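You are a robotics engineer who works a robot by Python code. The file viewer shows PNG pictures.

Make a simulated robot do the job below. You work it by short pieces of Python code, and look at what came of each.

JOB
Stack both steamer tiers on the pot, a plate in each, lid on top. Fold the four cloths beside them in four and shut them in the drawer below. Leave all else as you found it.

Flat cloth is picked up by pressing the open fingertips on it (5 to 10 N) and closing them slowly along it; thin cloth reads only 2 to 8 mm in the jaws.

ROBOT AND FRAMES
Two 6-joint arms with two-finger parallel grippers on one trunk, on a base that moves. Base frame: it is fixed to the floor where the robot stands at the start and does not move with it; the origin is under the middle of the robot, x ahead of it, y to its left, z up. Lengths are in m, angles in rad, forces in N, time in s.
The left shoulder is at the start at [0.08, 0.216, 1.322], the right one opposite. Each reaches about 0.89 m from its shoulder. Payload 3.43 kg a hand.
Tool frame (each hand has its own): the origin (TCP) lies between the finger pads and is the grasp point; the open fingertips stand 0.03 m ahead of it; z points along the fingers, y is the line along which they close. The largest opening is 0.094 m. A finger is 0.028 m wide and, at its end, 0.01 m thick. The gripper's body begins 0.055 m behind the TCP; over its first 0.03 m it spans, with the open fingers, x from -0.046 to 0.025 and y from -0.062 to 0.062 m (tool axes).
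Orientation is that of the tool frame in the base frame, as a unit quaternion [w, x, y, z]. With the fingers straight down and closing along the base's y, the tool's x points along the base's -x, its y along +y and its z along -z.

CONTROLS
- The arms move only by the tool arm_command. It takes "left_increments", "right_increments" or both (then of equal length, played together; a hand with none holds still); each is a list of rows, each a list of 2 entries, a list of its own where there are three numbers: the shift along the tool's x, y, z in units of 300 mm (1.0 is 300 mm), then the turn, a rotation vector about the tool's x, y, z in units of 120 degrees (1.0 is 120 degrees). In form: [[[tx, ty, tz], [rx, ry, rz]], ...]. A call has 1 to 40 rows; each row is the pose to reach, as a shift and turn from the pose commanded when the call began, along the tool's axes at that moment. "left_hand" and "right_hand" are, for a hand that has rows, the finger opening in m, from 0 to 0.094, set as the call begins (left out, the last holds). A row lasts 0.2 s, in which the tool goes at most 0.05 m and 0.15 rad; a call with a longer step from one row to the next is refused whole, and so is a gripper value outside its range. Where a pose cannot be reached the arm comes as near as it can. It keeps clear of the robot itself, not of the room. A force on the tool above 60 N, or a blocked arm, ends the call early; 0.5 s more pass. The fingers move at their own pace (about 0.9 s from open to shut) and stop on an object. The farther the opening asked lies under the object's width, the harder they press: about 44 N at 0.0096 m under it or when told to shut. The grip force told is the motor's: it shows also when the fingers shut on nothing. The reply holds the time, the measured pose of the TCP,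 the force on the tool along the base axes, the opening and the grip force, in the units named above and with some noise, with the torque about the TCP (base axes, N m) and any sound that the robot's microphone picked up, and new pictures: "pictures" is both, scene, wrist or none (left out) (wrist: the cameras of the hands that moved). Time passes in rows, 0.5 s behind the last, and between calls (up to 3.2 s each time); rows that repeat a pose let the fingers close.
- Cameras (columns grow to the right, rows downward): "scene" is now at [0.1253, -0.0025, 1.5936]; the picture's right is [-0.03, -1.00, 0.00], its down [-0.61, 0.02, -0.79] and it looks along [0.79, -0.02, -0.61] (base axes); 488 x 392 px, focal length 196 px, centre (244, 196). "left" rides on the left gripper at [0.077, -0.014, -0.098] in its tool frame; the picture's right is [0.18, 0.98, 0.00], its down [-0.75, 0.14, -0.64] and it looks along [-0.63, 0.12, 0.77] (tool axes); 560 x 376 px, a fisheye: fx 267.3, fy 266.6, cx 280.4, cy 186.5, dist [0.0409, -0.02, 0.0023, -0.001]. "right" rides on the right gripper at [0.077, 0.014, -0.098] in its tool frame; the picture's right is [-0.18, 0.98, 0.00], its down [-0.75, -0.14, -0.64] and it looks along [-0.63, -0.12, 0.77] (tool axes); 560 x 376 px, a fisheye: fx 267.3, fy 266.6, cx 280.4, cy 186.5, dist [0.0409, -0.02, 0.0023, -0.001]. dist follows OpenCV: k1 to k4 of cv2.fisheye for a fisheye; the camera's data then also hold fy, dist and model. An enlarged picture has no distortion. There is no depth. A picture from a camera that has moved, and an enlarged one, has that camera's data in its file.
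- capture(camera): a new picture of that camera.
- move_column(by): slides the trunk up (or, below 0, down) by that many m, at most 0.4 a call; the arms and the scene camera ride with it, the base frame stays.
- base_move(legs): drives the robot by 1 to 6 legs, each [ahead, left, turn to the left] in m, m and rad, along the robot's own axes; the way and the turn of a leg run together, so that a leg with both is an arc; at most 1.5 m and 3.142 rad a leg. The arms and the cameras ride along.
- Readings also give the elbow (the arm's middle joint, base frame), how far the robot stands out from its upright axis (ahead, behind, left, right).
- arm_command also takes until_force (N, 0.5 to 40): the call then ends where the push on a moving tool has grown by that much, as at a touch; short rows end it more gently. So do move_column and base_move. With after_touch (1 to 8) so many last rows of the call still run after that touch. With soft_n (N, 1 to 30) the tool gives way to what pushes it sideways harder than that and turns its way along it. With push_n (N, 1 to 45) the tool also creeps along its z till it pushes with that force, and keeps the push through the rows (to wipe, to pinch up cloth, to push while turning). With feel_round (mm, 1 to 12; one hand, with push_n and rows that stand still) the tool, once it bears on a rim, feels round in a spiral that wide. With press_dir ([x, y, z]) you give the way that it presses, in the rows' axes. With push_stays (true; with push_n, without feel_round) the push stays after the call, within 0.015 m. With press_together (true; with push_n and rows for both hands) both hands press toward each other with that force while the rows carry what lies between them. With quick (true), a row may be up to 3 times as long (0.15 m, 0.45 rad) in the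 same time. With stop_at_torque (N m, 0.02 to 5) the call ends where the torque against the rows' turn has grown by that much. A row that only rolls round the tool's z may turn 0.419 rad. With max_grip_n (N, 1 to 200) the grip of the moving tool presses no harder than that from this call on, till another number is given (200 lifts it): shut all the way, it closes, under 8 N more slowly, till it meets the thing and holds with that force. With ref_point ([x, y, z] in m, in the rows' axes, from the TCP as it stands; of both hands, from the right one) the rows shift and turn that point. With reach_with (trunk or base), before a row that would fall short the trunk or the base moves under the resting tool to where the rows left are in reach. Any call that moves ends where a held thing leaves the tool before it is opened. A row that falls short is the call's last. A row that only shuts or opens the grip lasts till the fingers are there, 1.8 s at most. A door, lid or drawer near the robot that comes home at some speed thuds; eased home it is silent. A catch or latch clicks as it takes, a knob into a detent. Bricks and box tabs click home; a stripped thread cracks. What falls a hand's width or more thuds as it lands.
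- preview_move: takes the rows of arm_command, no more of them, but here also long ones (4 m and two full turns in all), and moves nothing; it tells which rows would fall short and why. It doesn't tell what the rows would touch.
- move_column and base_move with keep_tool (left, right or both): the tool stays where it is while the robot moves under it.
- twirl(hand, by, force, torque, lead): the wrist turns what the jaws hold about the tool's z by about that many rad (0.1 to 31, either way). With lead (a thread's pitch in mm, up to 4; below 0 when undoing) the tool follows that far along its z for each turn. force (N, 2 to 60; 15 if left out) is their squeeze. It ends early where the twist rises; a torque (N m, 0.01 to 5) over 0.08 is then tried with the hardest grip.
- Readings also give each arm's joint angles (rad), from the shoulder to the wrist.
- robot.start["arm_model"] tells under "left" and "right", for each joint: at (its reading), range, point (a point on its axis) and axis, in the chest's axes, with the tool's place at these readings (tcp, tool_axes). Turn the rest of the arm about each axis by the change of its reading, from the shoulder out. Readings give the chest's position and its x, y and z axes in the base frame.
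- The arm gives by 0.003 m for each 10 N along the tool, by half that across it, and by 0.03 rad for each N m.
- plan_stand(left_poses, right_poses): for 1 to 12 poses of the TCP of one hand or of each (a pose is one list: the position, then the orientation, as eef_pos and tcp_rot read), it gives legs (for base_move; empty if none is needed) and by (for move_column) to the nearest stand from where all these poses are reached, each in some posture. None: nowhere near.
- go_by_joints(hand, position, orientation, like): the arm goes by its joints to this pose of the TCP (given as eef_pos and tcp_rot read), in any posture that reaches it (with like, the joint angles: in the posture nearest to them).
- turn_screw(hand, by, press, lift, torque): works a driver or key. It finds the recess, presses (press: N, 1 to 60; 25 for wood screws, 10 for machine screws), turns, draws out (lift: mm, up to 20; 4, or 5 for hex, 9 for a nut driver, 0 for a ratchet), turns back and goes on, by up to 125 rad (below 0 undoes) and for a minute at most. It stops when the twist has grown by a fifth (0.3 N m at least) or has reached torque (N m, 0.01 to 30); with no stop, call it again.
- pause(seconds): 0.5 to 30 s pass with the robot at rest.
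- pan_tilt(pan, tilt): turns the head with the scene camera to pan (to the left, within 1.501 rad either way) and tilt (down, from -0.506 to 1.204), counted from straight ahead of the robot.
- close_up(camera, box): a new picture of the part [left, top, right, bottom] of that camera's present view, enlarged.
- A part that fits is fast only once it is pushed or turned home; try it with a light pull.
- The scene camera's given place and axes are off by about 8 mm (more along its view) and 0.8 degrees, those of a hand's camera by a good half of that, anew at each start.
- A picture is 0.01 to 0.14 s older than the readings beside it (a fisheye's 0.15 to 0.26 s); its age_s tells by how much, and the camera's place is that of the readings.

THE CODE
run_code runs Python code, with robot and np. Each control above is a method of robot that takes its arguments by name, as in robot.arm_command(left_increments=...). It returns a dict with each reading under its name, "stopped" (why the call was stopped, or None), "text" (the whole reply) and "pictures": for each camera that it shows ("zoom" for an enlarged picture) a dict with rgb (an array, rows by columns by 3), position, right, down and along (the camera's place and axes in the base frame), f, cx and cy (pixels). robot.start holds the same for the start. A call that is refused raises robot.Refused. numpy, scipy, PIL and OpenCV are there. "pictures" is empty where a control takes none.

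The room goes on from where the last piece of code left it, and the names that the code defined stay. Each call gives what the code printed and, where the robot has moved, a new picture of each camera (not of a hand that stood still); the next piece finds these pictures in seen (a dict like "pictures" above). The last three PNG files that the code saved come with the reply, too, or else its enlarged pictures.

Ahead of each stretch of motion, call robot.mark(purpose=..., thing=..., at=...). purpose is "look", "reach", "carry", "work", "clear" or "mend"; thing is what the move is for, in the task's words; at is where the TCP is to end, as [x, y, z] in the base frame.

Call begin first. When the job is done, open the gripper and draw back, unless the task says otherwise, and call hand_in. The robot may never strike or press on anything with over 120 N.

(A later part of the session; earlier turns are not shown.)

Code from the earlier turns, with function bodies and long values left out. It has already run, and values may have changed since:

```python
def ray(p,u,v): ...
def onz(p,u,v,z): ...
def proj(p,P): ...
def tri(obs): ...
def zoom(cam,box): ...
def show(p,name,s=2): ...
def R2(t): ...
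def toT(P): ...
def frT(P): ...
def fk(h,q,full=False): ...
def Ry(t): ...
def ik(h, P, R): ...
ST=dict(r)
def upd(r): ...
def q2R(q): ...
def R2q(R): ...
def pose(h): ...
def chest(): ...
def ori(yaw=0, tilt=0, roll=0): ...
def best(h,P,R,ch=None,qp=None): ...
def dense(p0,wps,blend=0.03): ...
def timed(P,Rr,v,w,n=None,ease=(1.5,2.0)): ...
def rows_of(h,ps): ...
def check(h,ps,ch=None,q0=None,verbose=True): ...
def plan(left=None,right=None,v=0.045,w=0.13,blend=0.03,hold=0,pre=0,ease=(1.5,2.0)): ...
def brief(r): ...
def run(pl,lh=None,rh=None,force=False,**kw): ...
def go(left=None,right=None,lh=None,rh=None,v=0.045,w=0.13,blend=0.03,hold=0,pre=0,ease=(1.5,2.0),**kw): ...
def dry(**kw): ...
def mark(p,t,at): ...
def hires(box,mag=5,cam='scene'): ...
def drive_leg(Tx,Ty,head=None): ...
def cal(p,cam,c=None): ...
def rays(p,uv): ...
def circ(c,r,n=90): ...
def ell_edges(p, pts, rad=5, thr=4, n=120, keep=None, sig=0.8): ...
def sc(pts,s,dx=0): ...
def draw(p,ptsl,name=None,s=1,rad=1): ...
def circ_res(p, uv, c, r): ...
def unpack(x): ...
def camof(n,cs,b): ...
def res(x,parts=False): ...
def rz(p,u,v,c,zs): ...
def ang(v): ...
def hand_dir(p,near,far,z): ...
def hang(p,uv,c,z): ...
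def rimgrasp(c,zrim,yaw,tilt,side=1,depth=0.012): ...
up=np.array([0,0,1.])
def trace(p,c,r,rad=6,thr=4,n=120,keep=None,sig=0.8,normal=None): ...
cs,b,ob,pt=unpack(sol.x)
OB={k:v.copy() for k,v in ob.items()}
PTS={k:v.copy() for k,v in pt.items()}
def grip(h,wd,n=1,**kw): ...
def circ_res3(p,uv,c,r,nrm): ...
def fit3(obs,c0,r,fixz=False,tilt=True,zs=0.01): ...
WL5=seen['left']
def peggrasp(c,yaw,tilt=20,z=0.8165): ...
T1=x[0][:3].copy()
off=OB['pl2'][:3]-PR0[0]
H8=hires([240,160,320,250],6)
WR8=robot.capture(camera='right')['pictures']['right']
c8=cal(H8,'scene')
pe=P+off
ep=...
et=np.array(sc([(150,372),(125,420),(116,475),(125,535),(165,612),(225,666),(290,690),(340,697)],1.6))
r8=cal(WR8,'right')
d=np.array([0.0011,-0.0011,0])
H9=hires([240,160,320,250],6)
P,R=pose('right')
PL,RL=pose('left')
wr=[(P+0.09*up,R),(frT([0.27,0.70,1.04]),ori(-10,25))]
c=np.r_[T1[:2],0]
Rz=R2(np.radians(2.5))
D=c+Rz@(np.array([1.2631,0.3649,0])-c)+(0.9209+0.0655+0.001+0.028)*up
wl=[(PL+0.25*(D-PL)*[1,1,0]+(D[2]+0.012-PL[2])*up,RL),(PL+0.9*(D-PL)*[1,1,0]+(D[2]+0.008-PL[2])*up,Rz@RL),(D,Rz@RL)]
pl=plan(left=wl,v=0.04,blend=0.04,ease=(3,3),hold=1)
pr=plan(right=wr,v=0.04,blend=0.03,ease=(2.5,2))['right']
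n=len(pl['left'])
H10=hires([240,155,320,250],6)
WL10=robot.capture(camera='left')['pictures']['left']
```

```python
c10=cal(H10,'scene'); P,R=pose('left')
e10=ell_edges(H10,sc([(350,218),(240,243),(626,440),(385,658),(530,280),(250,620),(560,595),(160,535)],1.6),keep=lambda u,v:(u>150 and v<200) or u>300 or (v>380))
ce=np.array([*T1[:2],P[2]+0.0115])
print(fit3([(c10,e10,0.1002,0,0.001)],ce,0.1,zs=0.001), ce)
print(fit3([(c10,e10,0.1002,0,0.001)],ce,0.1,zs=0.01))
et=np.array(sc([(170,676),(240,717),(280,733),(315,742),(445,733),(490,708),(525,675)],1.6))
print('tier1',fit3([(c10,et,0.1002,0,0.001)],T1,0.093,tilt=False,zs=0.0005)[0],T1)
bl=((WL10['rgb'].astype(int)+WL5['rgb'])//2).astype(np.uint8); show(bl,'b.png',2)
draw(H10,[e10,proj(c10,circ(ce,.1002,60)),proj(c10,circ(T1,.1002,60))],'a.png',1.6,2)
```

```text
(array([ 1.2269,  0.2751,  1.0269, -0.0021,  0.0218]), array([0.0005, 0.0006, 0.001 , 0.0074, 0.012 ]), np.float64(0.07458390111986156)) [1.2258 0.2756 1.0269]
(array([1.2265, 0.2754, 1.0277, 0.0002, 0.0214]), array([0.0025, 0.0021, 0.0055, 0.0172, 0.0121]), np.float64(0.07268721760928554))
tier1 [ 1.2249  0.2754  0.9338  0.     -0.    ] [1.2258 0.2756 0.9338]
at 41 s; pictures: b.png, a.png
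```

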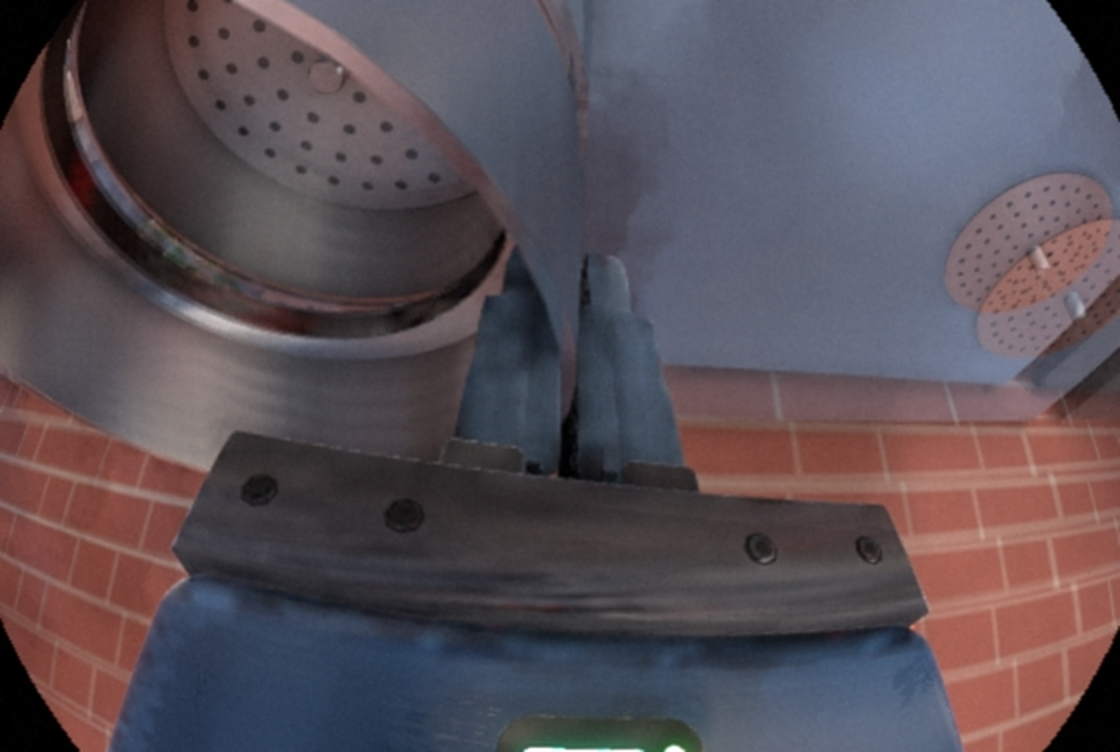

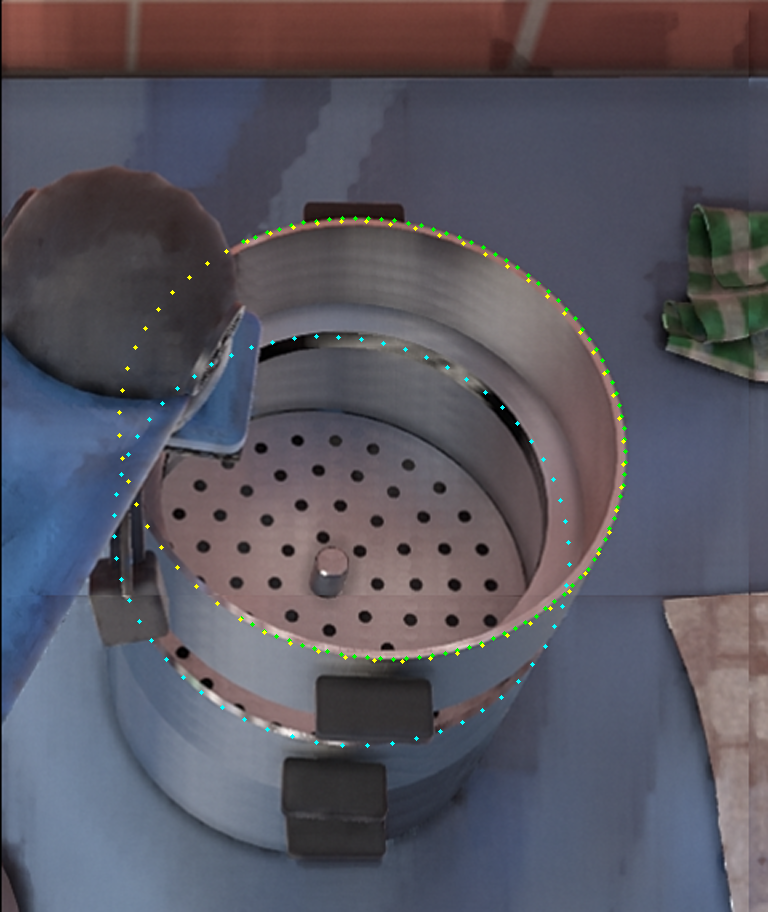

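```python
P,R=pose('left'); d=np.array([-0.002,0.001,0])
r=go(left=[(P+d-0.010*up,R),(P+d-0.034*up,R)],v=0.006,blend=0.005,ease=(0.5,1),until_force=6)
print('down',ST['left_eef_pos'][2]-P[2])
H6=hires([240,160,320,250],6); show(H6,'a.png',1.5)
```

```text
left rows 7 min margin 0.331 at 0, max joint step 0.02 end q [-0.6   0.19  0.    1.73 -0.14 -1.59  0.39]
t=43.4 stopped=stopped in row 7 (left hand): the force on the tool changed by as much as was asked; the commanded pose now lies on the row's line, as far along as the tool got
 left P=[1.2566 0.3679 0.9875] T=[0.2894 1.0623 0.9875] z=[ 0.326 -0.105 -0.939] F=[0.9, 1.8, -1.4] M=[0.01, -0.1, -0.09] w=0.0081 g=44.5
 right P=[1.1931 0.0099 1.0391] T=[0.271  0.6991 1.0391] z=[ 0.419 -0.07  -0.905] F=[0.5, 1.3, -0.3] M=[-0.14, 0.09, -0.13] w=0.0347 g=0.0 
 chest z 1.4538 ["left joints allow a turn about the tool's z of: [3.316, -2.618]", "stopped in row 7 (left hand): the force on the tool changed by as much as was asked; the commanded pose now lies on the row's line, as far along as the tool got"]
down -0.027900000000000036
at 43 s; pictures: scene, left, a.png
```

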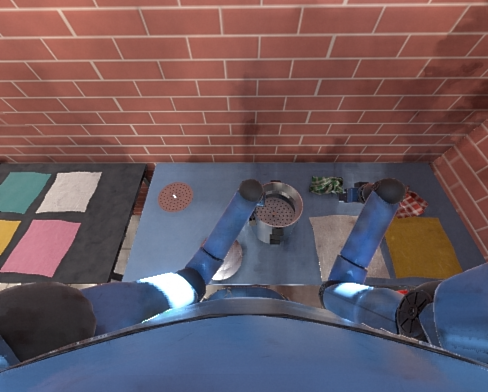

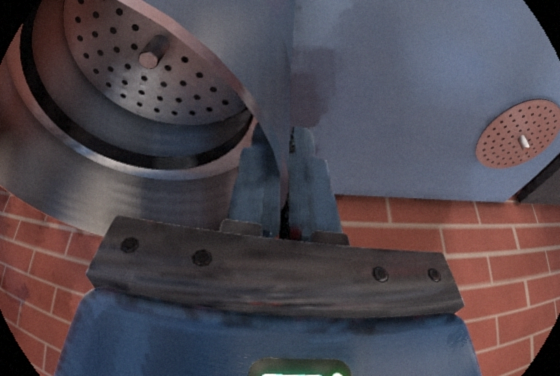

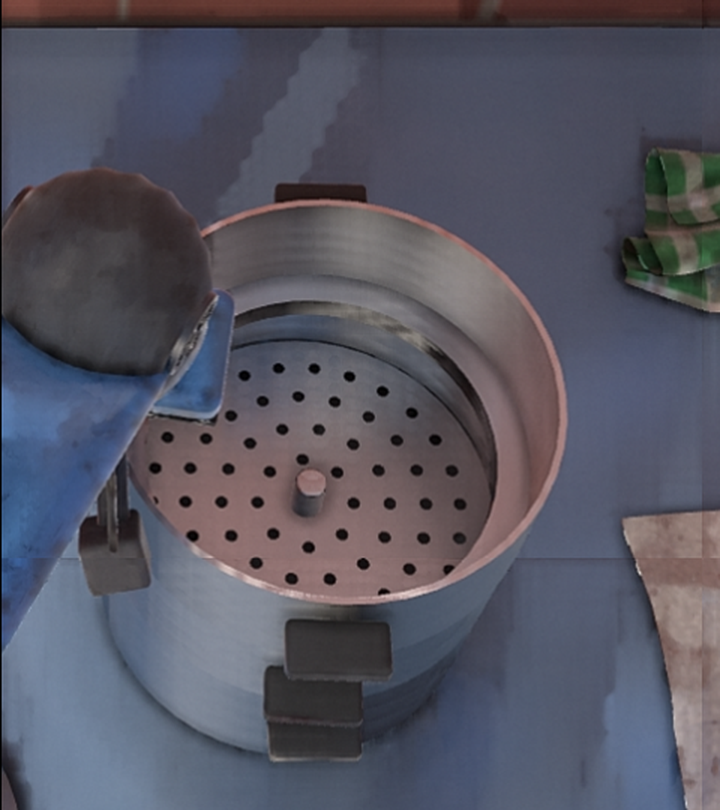

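```python
GP=peggrasp(OB['pl1'],5)
P,R=pose('left')
mark('clear','second steamer tier',P+0.068*up)
r=grip('left',0.036)
P,R=pose('left')
wl=[(P+0.07*up-0.008*R[:,2],ori(-18,23)),(P+0.065*up+np.array([0.04,0.09,0]),ori(-12,23)),(GP[0]+0.08*up-0.02*GP[1][:,2],GP[1]),GP]
mark('reach','second plate',GP[0])
r=go(left=wl,v=0.042,blend=0.03,ease=(2.5,4),hold=1)
WL11=robot.capture(camera='left')['pictures']['left']; H11=hires([240,160,320,250],6); show(H11,'a.png',1.4)
l11=cal(WL11,'left'); e=trace(l11,OB['pl1'],0.093,rad=10,keep=lambda u,v:v<160 or 255<u<310); print('plate in left cam',fit3([(l11,e,0.093,0,0.003)],OB['pl1'],0.093),OB['pl1'])
c11=cal(H11,'scene'); e=trace(c11,np.array([*T1[:2],0.9995]),0.1002,rad=6); x=fit3([(c11,e,0.1002,0,0.001)],np.array([*T1[:2],0.9995]),0.1,zs=0.002); print('tier2',x); T2=x[0][:3].copy()
```

```text
t=44.4 stopped=None
 left P=[1.2566 0.3669 0.9875] T=[0.2895 1.0613 0.9875] z=[ 0.327 -0.102 -0.939] F=[0.2, 1.7, 2.2] M=[-0.3, 0.1, -0.19] w=0.0360 g=0.0
 right P=[1.1927 0.01   1.0394] T=[0.2706 0.6992 1.0394] z=[ 0.419 -0.07  -0.905] F=[0.5, 1.4, -0.4] M=[-0.14, 0.1, -0.14] w=0.0347 g=0.0 
 chest z 1.4539 ["left joints allow a turn about the tool's z of: [3.316, -2.618]"]
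left rows 19 min margin 0.231 at 2, max joint step 0.18 end q [ 0.29  0.54  0.    0.65  0.03 -0.85 -0.09]
t=48.3 stopped=None
 left P=[1.4456 0.7507 0.8164] T=[0.4292 1.4656 0.8164] z=[ 0.34   0.028 -0.94 ] F=[-0.7, 0.9, 3.0] M=[-0.14, -0.12, -0.02] w=0.0361 g=0.7
 right P=[1.1928 0.0102 1.0395] T=[0.2707 0.6994 1.0395] z=[ 0.419 -0.07  -0.905] F=[0.6, 1.5, -0.3] M=[-0.14, 0.12, -0.18] w=0.0347 g=0.0 
 chest z 1.4539 ["left joints allow a turn about the tool's z of: [2.793, -2.967]"]
plate in left cam (array([1.4499, 0.7496, 0.7802, 0.0034, 0.0058]), array([0.0003, 0.0003, 0.0003, 0.0062, 0.0059]), np.float64(0.0782310136135375)) [1.4515 0.7515 0.7804 0.0931]
tier2 (array([ 1.224 ,  0.2762,  0.9989,  0.0045, -0.002 ]), array([0.0008, 0.0005, 0.0016, 0.0093, 0.0106]), np.float64(0.07030306655366858))
at 48 s; pictures: scene, left, a.png
```

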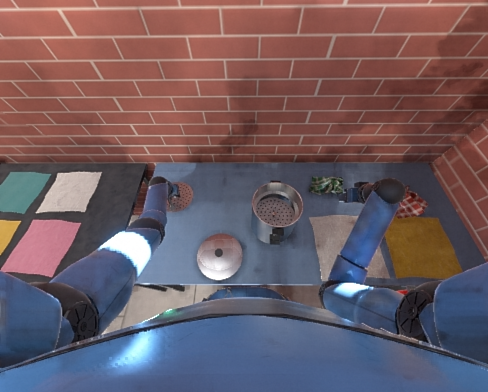

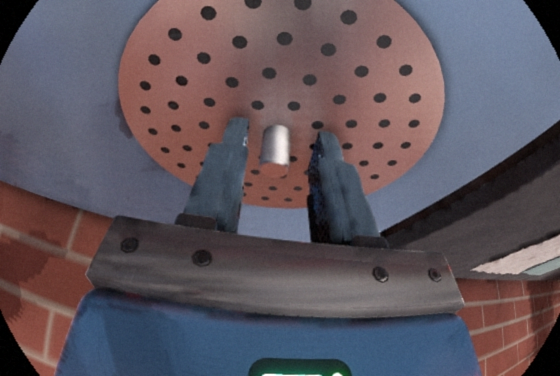

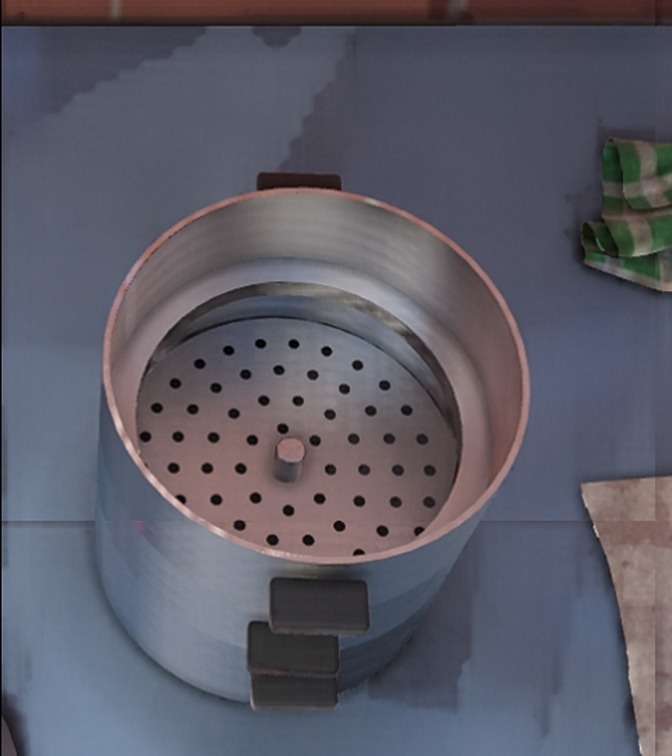

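```python
r=grip('left',0.0)
P,R=pose('left'); yaw=-40; f=np.array([np.cos(np.radians(yaw)),np.sin(np.radians(yaw)),0])
D=np.r_[T2[:2],1.05]-0.0052*f; RD=ori(yaw,20)
wl=[(np.r_[P[:2]+0.03*(D[:2]-P[:2]),0.87],R),(np.r_[P[:2]+0.42*(D[:2]-P[:2]),1.07],ori(-15,22)),(np.r_[P[:2]+0.92*(D[:2]-P[:2]),1.065],RD),(D,RD)]
mark('carry','second plate',[*D[:2],0.976])
r=go(left=wl,v=0.04,blend=0.04,ease=(2.5,3),hold=1)
H12=hires([240,160,320,250],6); c12=cal(H12,'scene'); P,R=pose('left'); pe=P+0.0052*f-0.0362*up
draw(H12,[proj(c12,circ(pe,.093,60)),proj(c12,circ(T2,.1002,60))],'a.png',1.8,1)
e=trace(c12,pe,0.093,rad=5,keep=lambda u,v:u>250 and v<200); print(len(e))
```

```text
t=49.1 stopped=None
 left P=[1.4445 0.7503 0.8164] T=[0.4282 1.4651 0.8164] z=[ 0.342  0.028 -0.939] F=[-1.3, 0.3, 5.2] M=[-0.32, -0.07, -0.03] w=0.0150 g=43.3
 right P=[1.1925 0.0098 1.0393] T=[0.2705 0.699  1.0393] z=[ 0.419 -0.07  -0.905] F=[0.7, 1.6, -0.3] M=[-0.16, 0.12, -0.18] w=0.0347 g=0.2 
 chest z 1.4539 ["left joints allow a turn about the tool's z of: [2.793, -2.967]"]
left rows 20 min margin 0.193 at 12, max joint step 0.21 end q [-0.74  0.32  0.    1.76 -0.06 -1.74  0.16]
t=53.3 stopped=None
 left P=[1.2217 0.2794 1.0502] T=[0.2658 0.9701 1.0502] z=[ 0.259 -0.218 -0.941] F=[1.4, 0.7, 0.7] M=[-0.12, 0.36, 0.0] w=0.0150 g=44.2
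 right P=[1.1929 0.0101 1.0394] T=[0.2708 0.6993 1.0394] z=[ 0.419 -0.07  -0.905] F=[0.9, 1.8, -0.1] M=[-0.17, 0.14, -0.23] w=0.0347 g=0.2 
 chest z 1.4539 ["left joints allow a turn about the tool's z of: [3.142, -2.793]"]
11
at 53 s; pictures: scene, left, a.png
```

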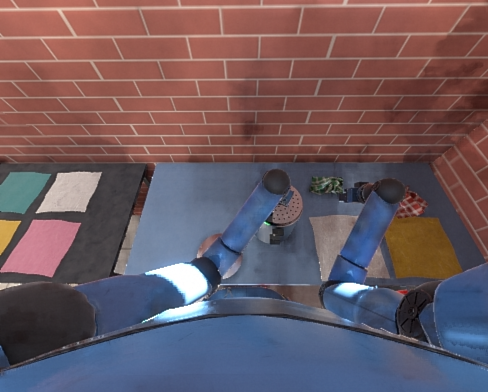

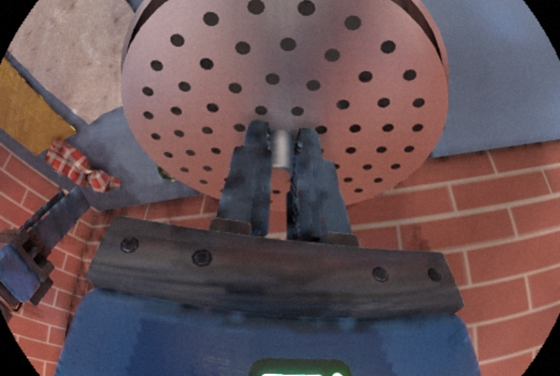

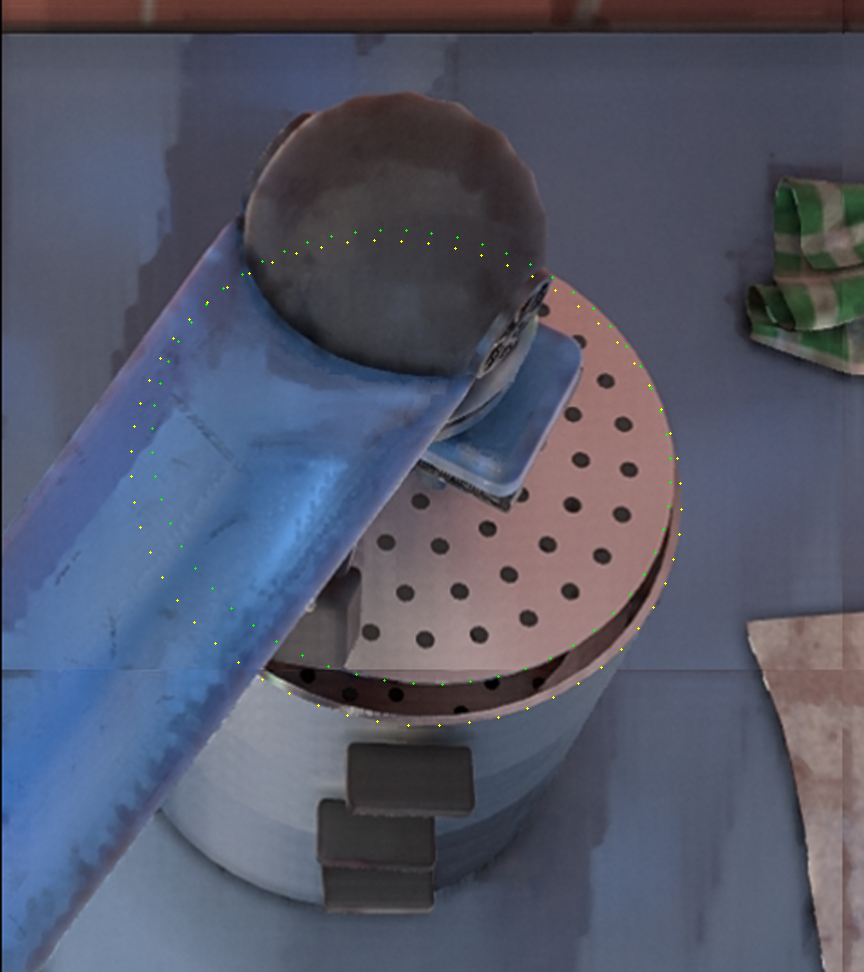

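```python
P,R=pose('left'); d=np.array([-0.0012,0.0,0])
r=go(left=[(P+d-0.01*up,R),(np.r_[(P+d)[:2],0.969],R)],v=0.008,blend=0.004,ease=(0.5,1),until_force=6)
print(PTS['knob'])
assert abs(ST['left_eef_pos'][2]-0.976)<0.004
mark('clear','second plate',pose('left')[0]+0.085*up)
r=grip('left',0.036)
P,R=pose('left')
GL=peggrasp(PTS['knob'],-30,20,0.846)
wl=[(P+0.088*up,R),(np.r_[P[:2]+0.55*(GL[0][:2]-P[:2]),1.055],ori(-35,24)),(GL[0]+0.10*up,GL[1]),GL]
pl=plan(left=wl,v=0.042,blend=0.03,ease=(2.5,4),hold=1); check('left',pl['left']); print(np.array([toT(p[0]) for p in pl['left']]))
```

```text
left rows 11 min margin 0.284 at 0, max joint step 0.02 end q [-0.74  0.26  0.    1.58 -0.06 -1.5   0.17]
t=57.4 stopped=stopped in row 11 (left hand): the force on the tool changed by as much as was asked; the commanded pose now lies on the row's line, as far along as the tool got
 left P=[1.2216 0.279  0.9754] T=[0.2658 0.9697 0.9754] z=[ 0.26  -0.219 -0.941] F=[-1.1, 0.7, 1.4] M=[-0.39, -0.18, -0.03] w=0.0150 g=44.2
 right P=[1.1929 0.0099 1.0392] T=[0.2709 0.6991 1.0392] z=[ 0.419 -0.07  -0.905] F=[0.9, 1.6, -0.4] M=[-0.2, 0.09, -0.15] w=0.0347 g=0.1 
 chest z 1.4538 ["left joints allow a turn about the tool's z of: [3.142, -2.793]", "stopped in row 11 (left hand): the force on the tool changed by as much as was asked; the commanded pose now lies on the row's line, as far along as the tool got"]
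[1.1068 0.5383 0.8348]
t=58.1 stopped=None
 left P=[1.2205 0.2791 0.9754] T=[0.2647 0.9697 0.9754] z=[ 0.26  -0.219 -0.941] F=[-1.1, 0.7, 0.9] M=[-0.23, -0.14, -0.09] w=0.0359 g=0.0
 right P=[1.1927 0.0099 1.0394] T=[0.2707 0.6991 1.0394] z=[ 0.419 -0.07  -0.905] F=[0.8, 1.5, -0.5] M=[-0.2, 0.1, -0.13] w=0.0347 g=0.1 
 chest z 1.4539 ["left joints allow a turn about the tool's z of: [3.142, -2.793]"]
left rows 17 min margin 0.203 at 4, max joint step 0.14 end q [-0.38 -0.46  0.    1.92  0.01 -1.11 -0.01]
[[0.2647 0.9697 0.9836]
 [0.2647 0.9697 1.0075]
 [0.2642 0.9704 1.045 ]
 [0.2484 0.996  1.0617]
 [0.2278 1.0295 1.0597]
 [0.2072 1.0629 1.0576]
 [0.1866 1.0963 1.0541]
 [0.1688 1.1251 1.0349]
 [0.153  1.1508 1.0097]
 [0.1371 1.1765 0.9844]
 [0.1215 1.2019 0.9588]
 [0.1133 1.2151 0.9239]
 [0.1131 1.2154 0.8897]
 [0.1131 1.2154 0.8653]
 [0.1131 1.2154 0.8507]
 [0.1131 1.2154 0.846 ]
 [0.1131 1.2154 0.846 ]]
at 58 s; pictures: scene, left
```

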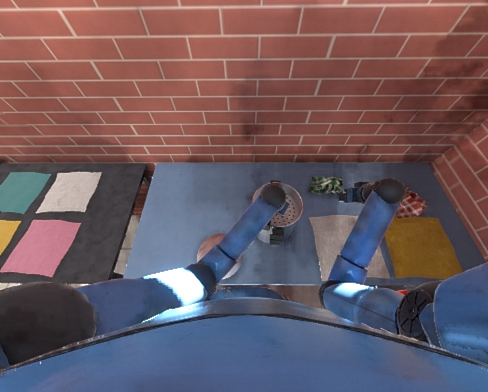

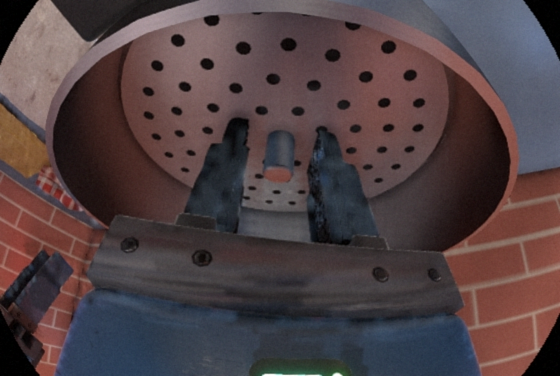

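```python
mark('reach','lid',GL[0])
r=run(pl,lh=0.062)
WL13=robot.capture(camera='left')['pictures']['left']; l13=cal(WL13,'left')
k=PTS['knob']
draw(WL13,[proj(l13,circ(k,.0177,30)),proj(l13,circ([k[0],k[1],0.786],.102,60))],'a.png',2,2)
H13=hires([240,160,320,250],6); show(H13,'b.png',1.4)
```

```text
left rows 17 min margin 0.203 at 4, max joint step 0.14 end q [-0.38 -0.46  0.    1.92  0.01 -1.11 -0.01]
t=61.6 stopped=None
 left P=[1.1003 0.5412 0.8481] T=[0.1127 1.2147 0.8481] z=[ 0.301 -0.171 -0.938] F=[-0.5, 1.8, 11.9] M=[0.16, 0.15, 0.03] w=0.0617 g=0.1
 right P=[1.1919 0.01   1.0398] T=[0.2698 0.6991 1.0398] z=[ 0.419 -0.07  -0.905] F=[0.4, 1.2, 0.0] M=[-0.12, 0.14, -0.13] w=0.0347 g=0.1 
 chest z 1.4541 ["left joints allow a turn about the tool's z of: [2.967, -2.967]"]
at 62 s; pictures: scene, left, a.png, b.png
```

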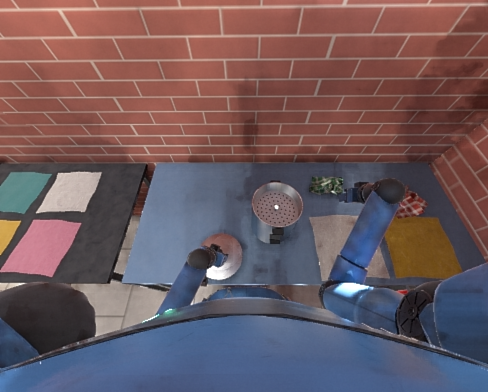

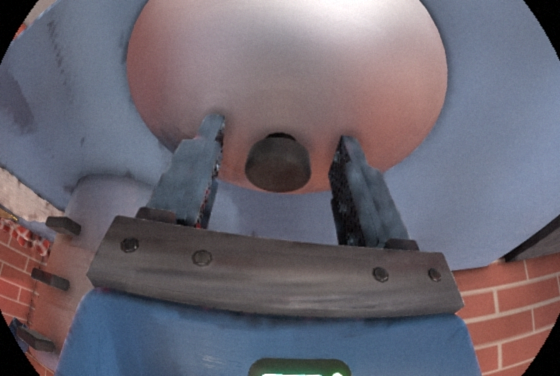

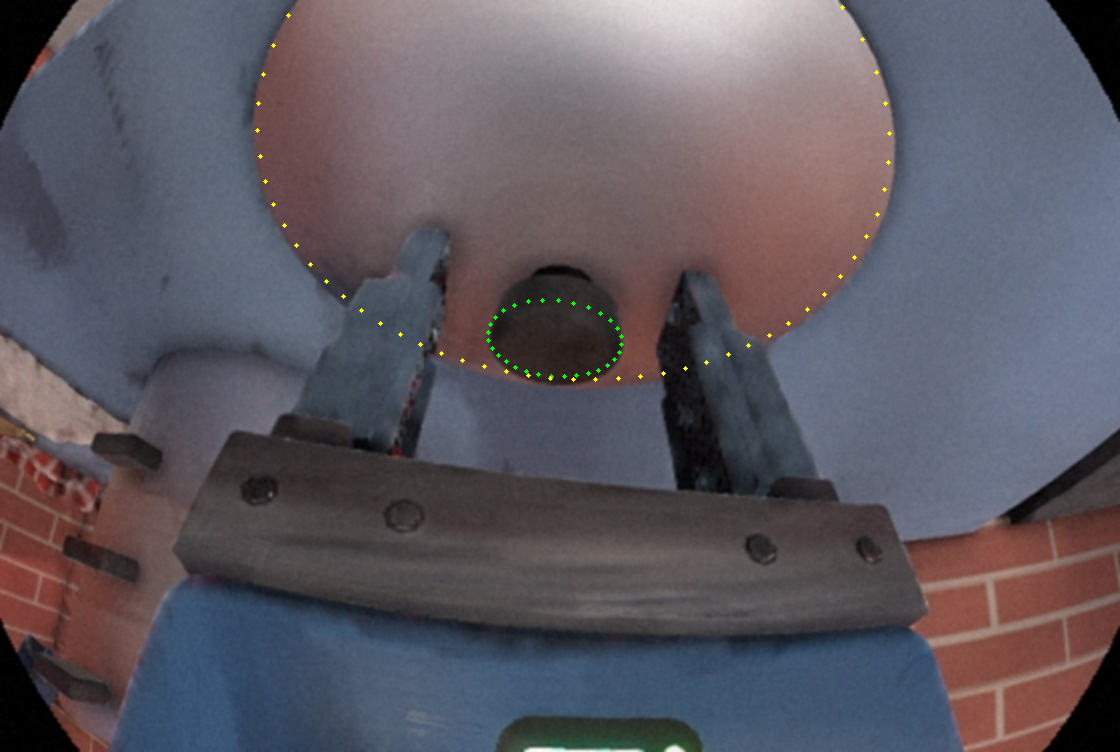

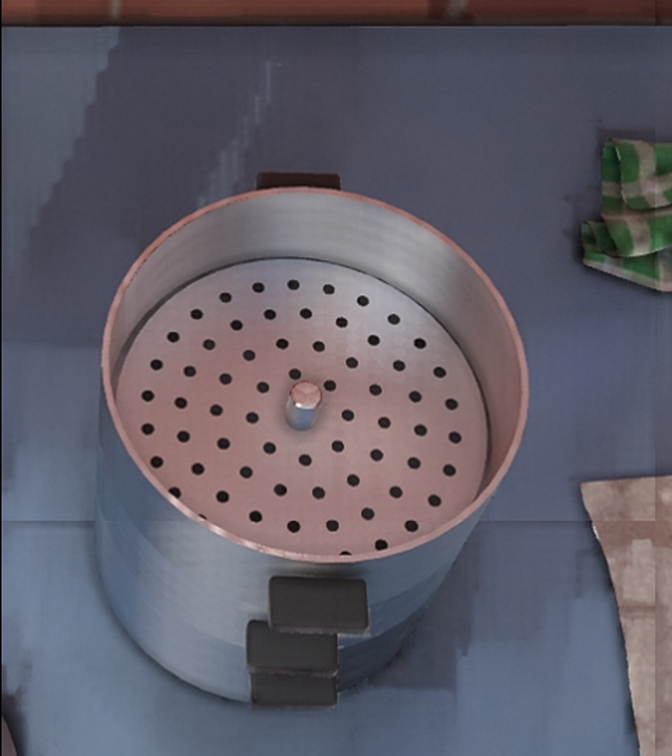

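```python
P,R=pose('left')
r=run({'left':[(P+0.004*up,R)]*2},lh=0.0)
if ST['left_grasp_force']<30: r=grip('left',0.0)
P,R=pose('left'); PLid=P.copy()
yaw=-40; f=np.array([np.cos(np.radians(yaw)),np.sin(np.radians(yaw)),0])
D=np.r_[T2[:2],P[2]+0.238]-0.0075*f; RD=R2(np.radians(-10))@R
wl=[(P+0.10*up,R),(np.r_[P[:2]+0.2*(D[:2]-P[:2])+[0.06,0.03],D[2]+0.004],R2(np.radians(-3))@ori(-30,24)),(np.r_[P[:2]+0.9*(D[:2]-P[:2]),D[2]+0.006],RD),(D,RD)]
pl=plan(left=wl,v=0.04,blend=0.03,ease=(2.5,3),hold=1); check('left',pl['left'])
print(np.array([[np.linalg.norm(p[0][:2]-T2[:2]),p[0][2]-P[2]+0.776,best('left',*p)[1]] for p in pl['left']]))
```

```text
left rows 2 min margin 0.625 at 0, max joint step 0.02 end q [-0.38 -0.47  0.    1.94  0.   -1.12 -0.  ]
t=62.6 stopped=None
 left P=[1.1    0.5412 0.8493] T=[0.1124 1.2147 0.8493] z=[ 0.294 -0.168 -0.941] F=[-0.2, 1.4, 2.3] M=[-0.05, -0.02, -0.09] w=0.0342 g=43.9
 right P=[1.1926 0.01   1.0395] T=[0.2705 0.6992 1.0395] z=[ 0.419 -0.07  -0.905] F=[0.4, 1.3, -0.1] M=[-0.18, 0.06, -0.04] w=0.0347 g=0.0 
 chest z 1.4538 ["left joints allow a turn about the tool's z of: [2.967, -2.967]"]
left rows 17 min margin 0.072 at 10, max joint step 0.12 end q [-0.74  0.36  0.    1.83 -0.06 -1.85  0.16]
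[[0.2925 0.7839 0.6038]
 [0.2925 0.8068 0.5251]
 [0.2925 0.8427 0.4081]
 [0.2896 0.8799 0.3017]
 [0.2786 0.913  0.238 ]
 [0.2675 0.9452 0.1909]
 [0.2574 0.9774 0.1556]
 [0.2457 1.0089 0.124 ]
 [0.211  1.0183 0.0832]
 [0.1734 1.0187 0.0743]
 [0.1359 1.019  0.072 ]
 [0.0985 1.0194 0.0772]
 [0.0614 1.0197 0.0909]
 [0.0311 1.0182 0.1176]
 [0.0131 1.0152 0.1473]
 [0.0075 1.014  0.1581]
 [0.0075 1.014  0.1581]]
at 63 s; pictures: scene, left
```

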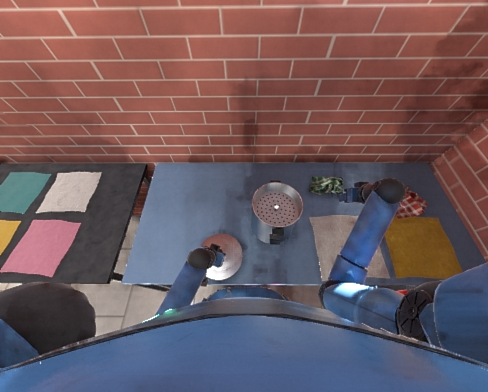

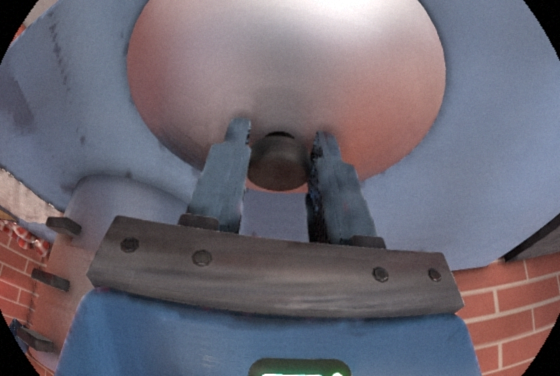

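```python
mark('carry','lid',D-0.025*up)
r=run(pl)
H14=hires([240,160,320,250],6); c14=cal(H14,'scene'); P,R=pose('left'); le=P+0.0075*f+(0.786-PLid[2])*up; print(le,T2)
draw(H14,[proj(c14,circ(le,.102,60)),proj(c14,circ(T2,.1002,60))],'a.png',1.8,1)
WL14=robot.capture(camera='left')['pictures']['left']; l14=cal(WL14,'left')
draw(WL14,[proj(l14,circ(le,.102,60)),proj(l14,circ(T2,.1002,60))],'b.png',2,2)
```

```text
left rows 17 min margin 0.072 at 10, max joint step 0.12 end q [-0.74  0.36  0.    1.83 -0.06 -1.85  0.16]
t=66.3 stopped=None
 left P=[1.2172 0.282  1.089 ] T=[0.261  0.9721 1.089 ] z=[ 0.263 -0.222 -0.939] F=[1.4, 1.0, -1.0] M=[-0.26, 0.24, 0.05] w=0.0342 g=44.2
 right P=[1.1929 0.0099 1.0393] T=[0.2709 0.6991 1.0393] z=[ 0.419 -0.07  -0.905] F=[0.4, 1.0, -0.2] M=[-0.12, 0.08, -0.05] w=0.0347 g=0.0 
 chest z 1.4539 ["left joints allow a turn about the tool's z of: [3.142, -2.793]"]
[1.2229 0.2772 1.0257] [1.224  0.2762 0.9989]
at 66 s; pictures: scene, left, a.png, b.png
```

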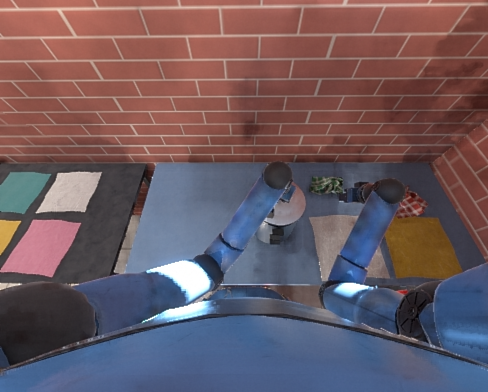

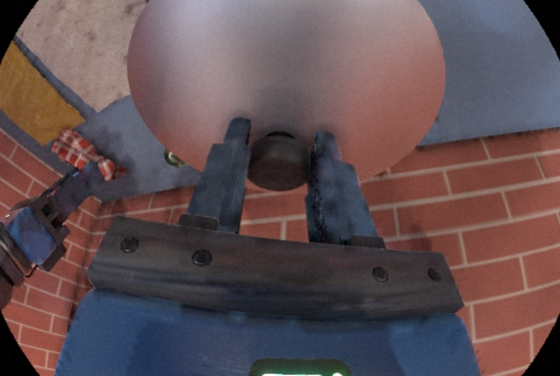

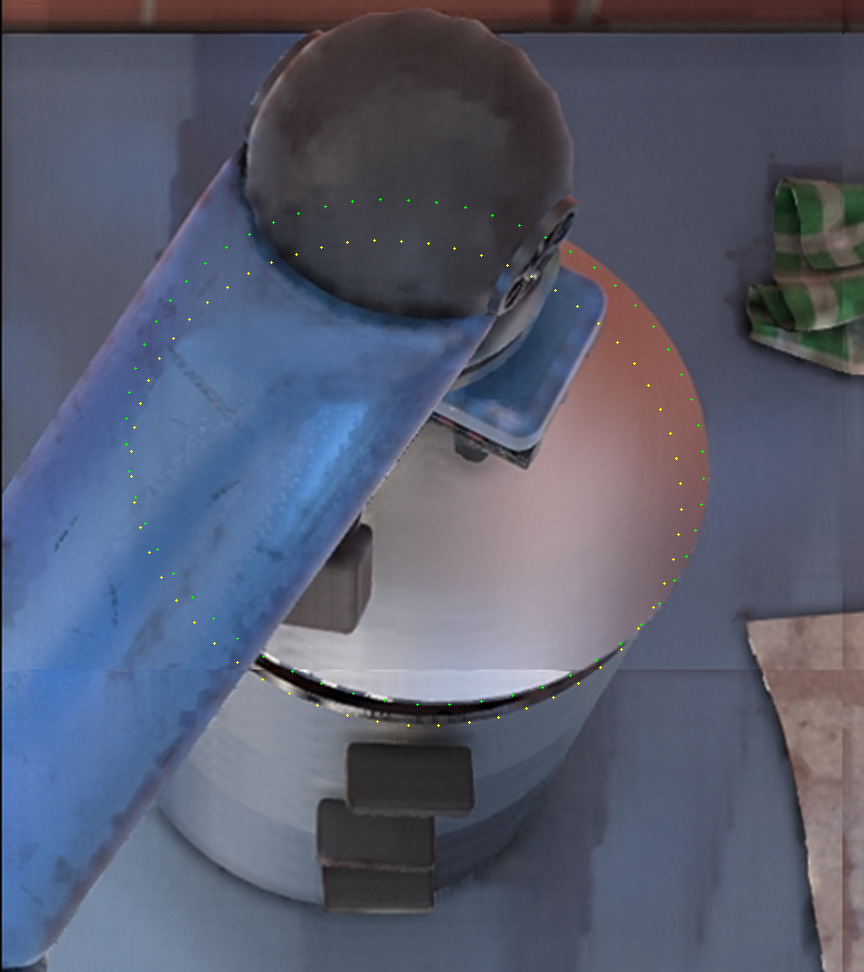

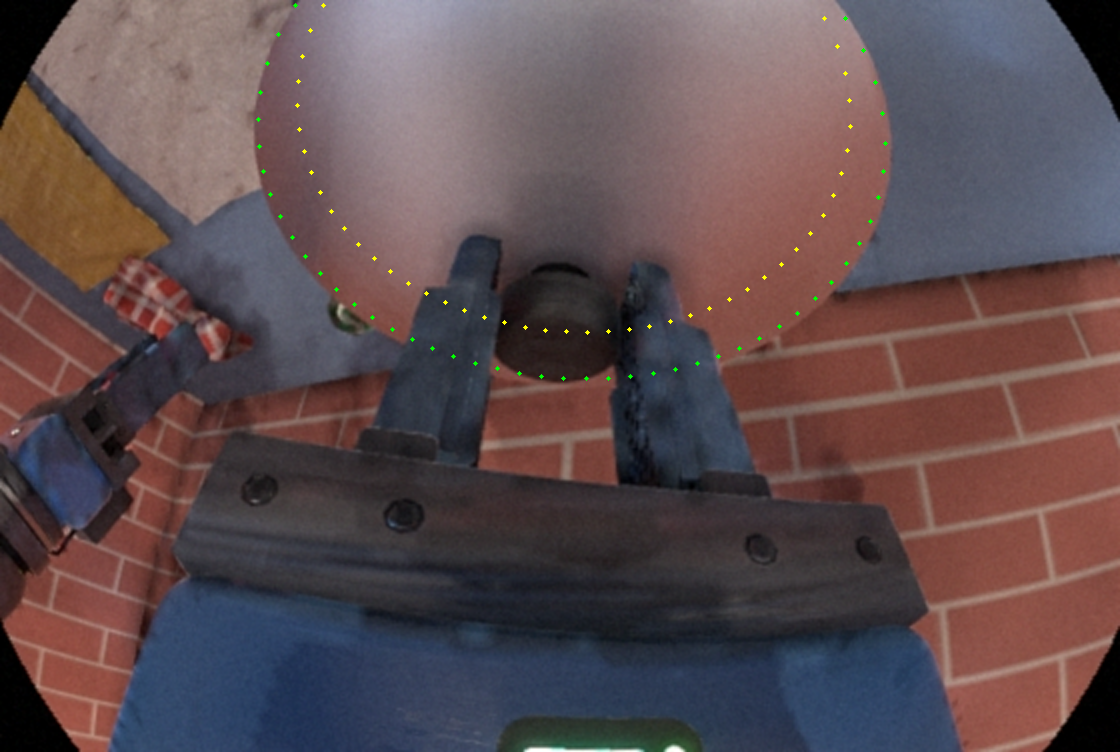

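```python
P,R=pose('left')
r=go(left=[(P-0.033*up,R)],v=0.006,ease=(0.5,1),until_force=6)
print('down',ST['left_eef_pos'][2]-P[2])
H6=hires([240,160,320,250],6); show(H6,'a.png',1.5); show(robot.capture(camera='right')['pictures']['right'],'b.png',1.5)
```

```text
left rows 7 min margin 0.169 at 0, max joint step 0.02 end q [-0.74  0.32  0.    1.79 -0.06 -1.76  0.16]
t=68.3 stopped=stopped in row 7 (left hand): the force on the tool changed by as much as was asked; the commanded pose now lies on the row's line, as far along as the tool got
 left P=[1.2178 0.2815 1.0615] T=[0.2617 0.9717 1.0615] z=[ 0.264 -0.221 -0.939] F=[0.6, -0.4, 0.3] M=[0.1, -0.01, -0.14] w=0.0342 g=44.2
 right P=[1.1932 0.0097 1.0389] T=[0.2712 0.699  1.0389] z=[ 0.419 -0.07  -0.905] F=[0.3, 1.0, -0.7] M=[-0.11, 0.03, -0.02] w=0.0347 g=0.1 
 chest z 1.4538 ["left joints allow a turn about the tool's z of: [3.142, -2.793]", "stopped in row 7 (left hand): the force on the tool changed by as much as was asked; the commanded pose now lies on the row's line, as far along as the tool got"]
down -0.027499999999999858
at 68 s; pictures: scene, left, a.png, b.png
```

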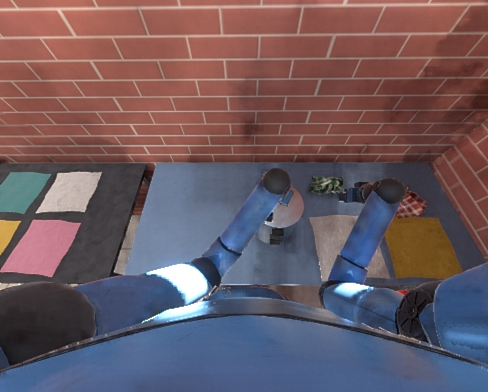

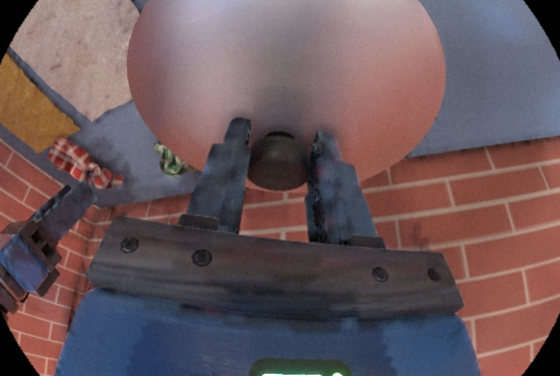

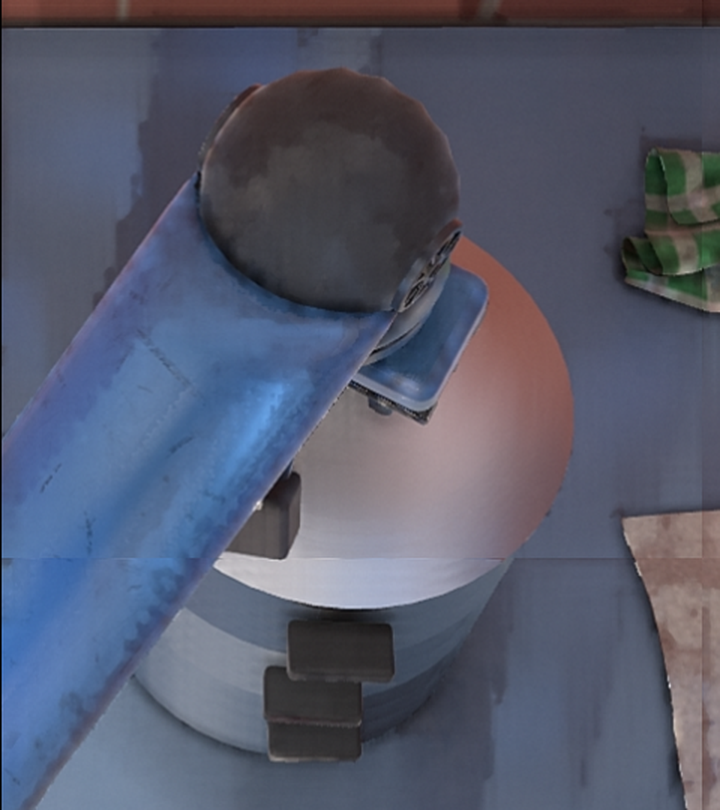

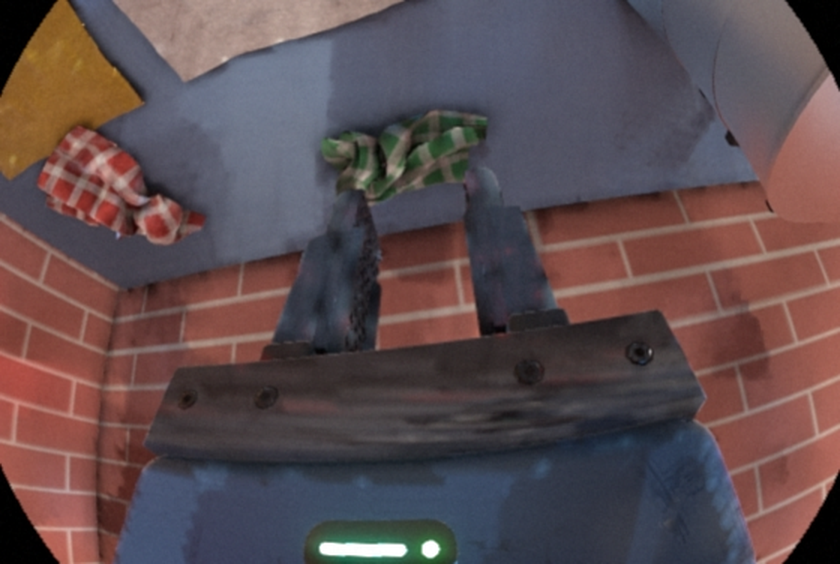

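```python
mark('clear','lid',frT([0.24,1.33,1.14]))
r=grip('left',0.06)
P,R=pose('left')
r=go(left=[(P+0.05*up-0.01*R[:,2],ori(-38,25)),(frT([0.25,1.30,1.14]),ori(-7,38))],v=0.042,blend=0.03,ease=(2.5,2))
H15=hires([240,150,488,300],5); c15=cal(H15,'scene'); show(H15,'a.png',1)
print(ST['left_elbow'],toT(ST['left_elbow']))
C2=camof('H2',cs,b)
for n,(u,v,z) in dict(FL=(55,352,.776),FR=(1461,478,.776),BR=(1385,127,.776),BL=(293,57,.776),wallfoot1=(1243,540,0),wallfoot2=(1243,595,0)).items(): print(n,toT(onz(C2,u,v,z)))
```

```text
t=69.2 stopped=None
 left P=[1.2171 0.2825 1.0615] T=[0.2609 0.9726 1.0615] z=[ 0.264 -0.221 -0.939] F=[-0.6, -0.3, 0.9] M=[-0.06, -0.16, -0.18] w=0.0602 g=0.1
 right P=[1.1927 0.0099 1.0394] T=[0.2707 0.6991 1.0394] z=[ 0.419 -0.07  -0.905] F=[0.6, 0.8, -1.1] M=[-0.04, 0.0, -0.04] w=0.0347 g=0.1 
 chest z 1.4539 ["left joints allow a turn about the tool's z of: [3.142, -2.793]"]
left rows 12 min margin 0.062 at 11, max joint step 0.12 end q [-0.04 -0.08  0.    2.5  -0.03 -1.76  0.03]
t=72.1 stopped=None
 left P=[1.2478 0.6082 1.1404] T=[0.2507 1.2996 1.1404] z=[ 0.608 -0.076 -0.79 ] F=[0.8, 0.0, 0.9] M=[-0.1, 0.09, -0.04] w=0.0602 g=0.2
 right P=[1.1927 0.0099 1.0393] T=[0.2707 0.6991 1.0393] z=[ 0.419 -0.07  -0.905] F=[0.5, 0.8, -1.2] M=[-0.06, -0.01, -0.06] w=0.0347 g=0.2 
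 chest z 1.4539 ["left joints allow a turn about the tool's z of: [2.967, -2.967]"]
[0.888, 0.665, 1.088] [-0.1133  1.3111  1.088 ]
FL [0.0118 1.6305 0.776 ]
FR [-0.0128  0.0328  0.776 ]
BR [0.6402 0.0207 0.776 ]
BL [0.6671 1.6191 0.776 ]
wallfoot1 [ 0.5558 -0.0229 -0.    ]
wallfoot2 [ 0.4164 -0.0134  0.    ]
at 72 s; pictures: scene, left, a.png
```

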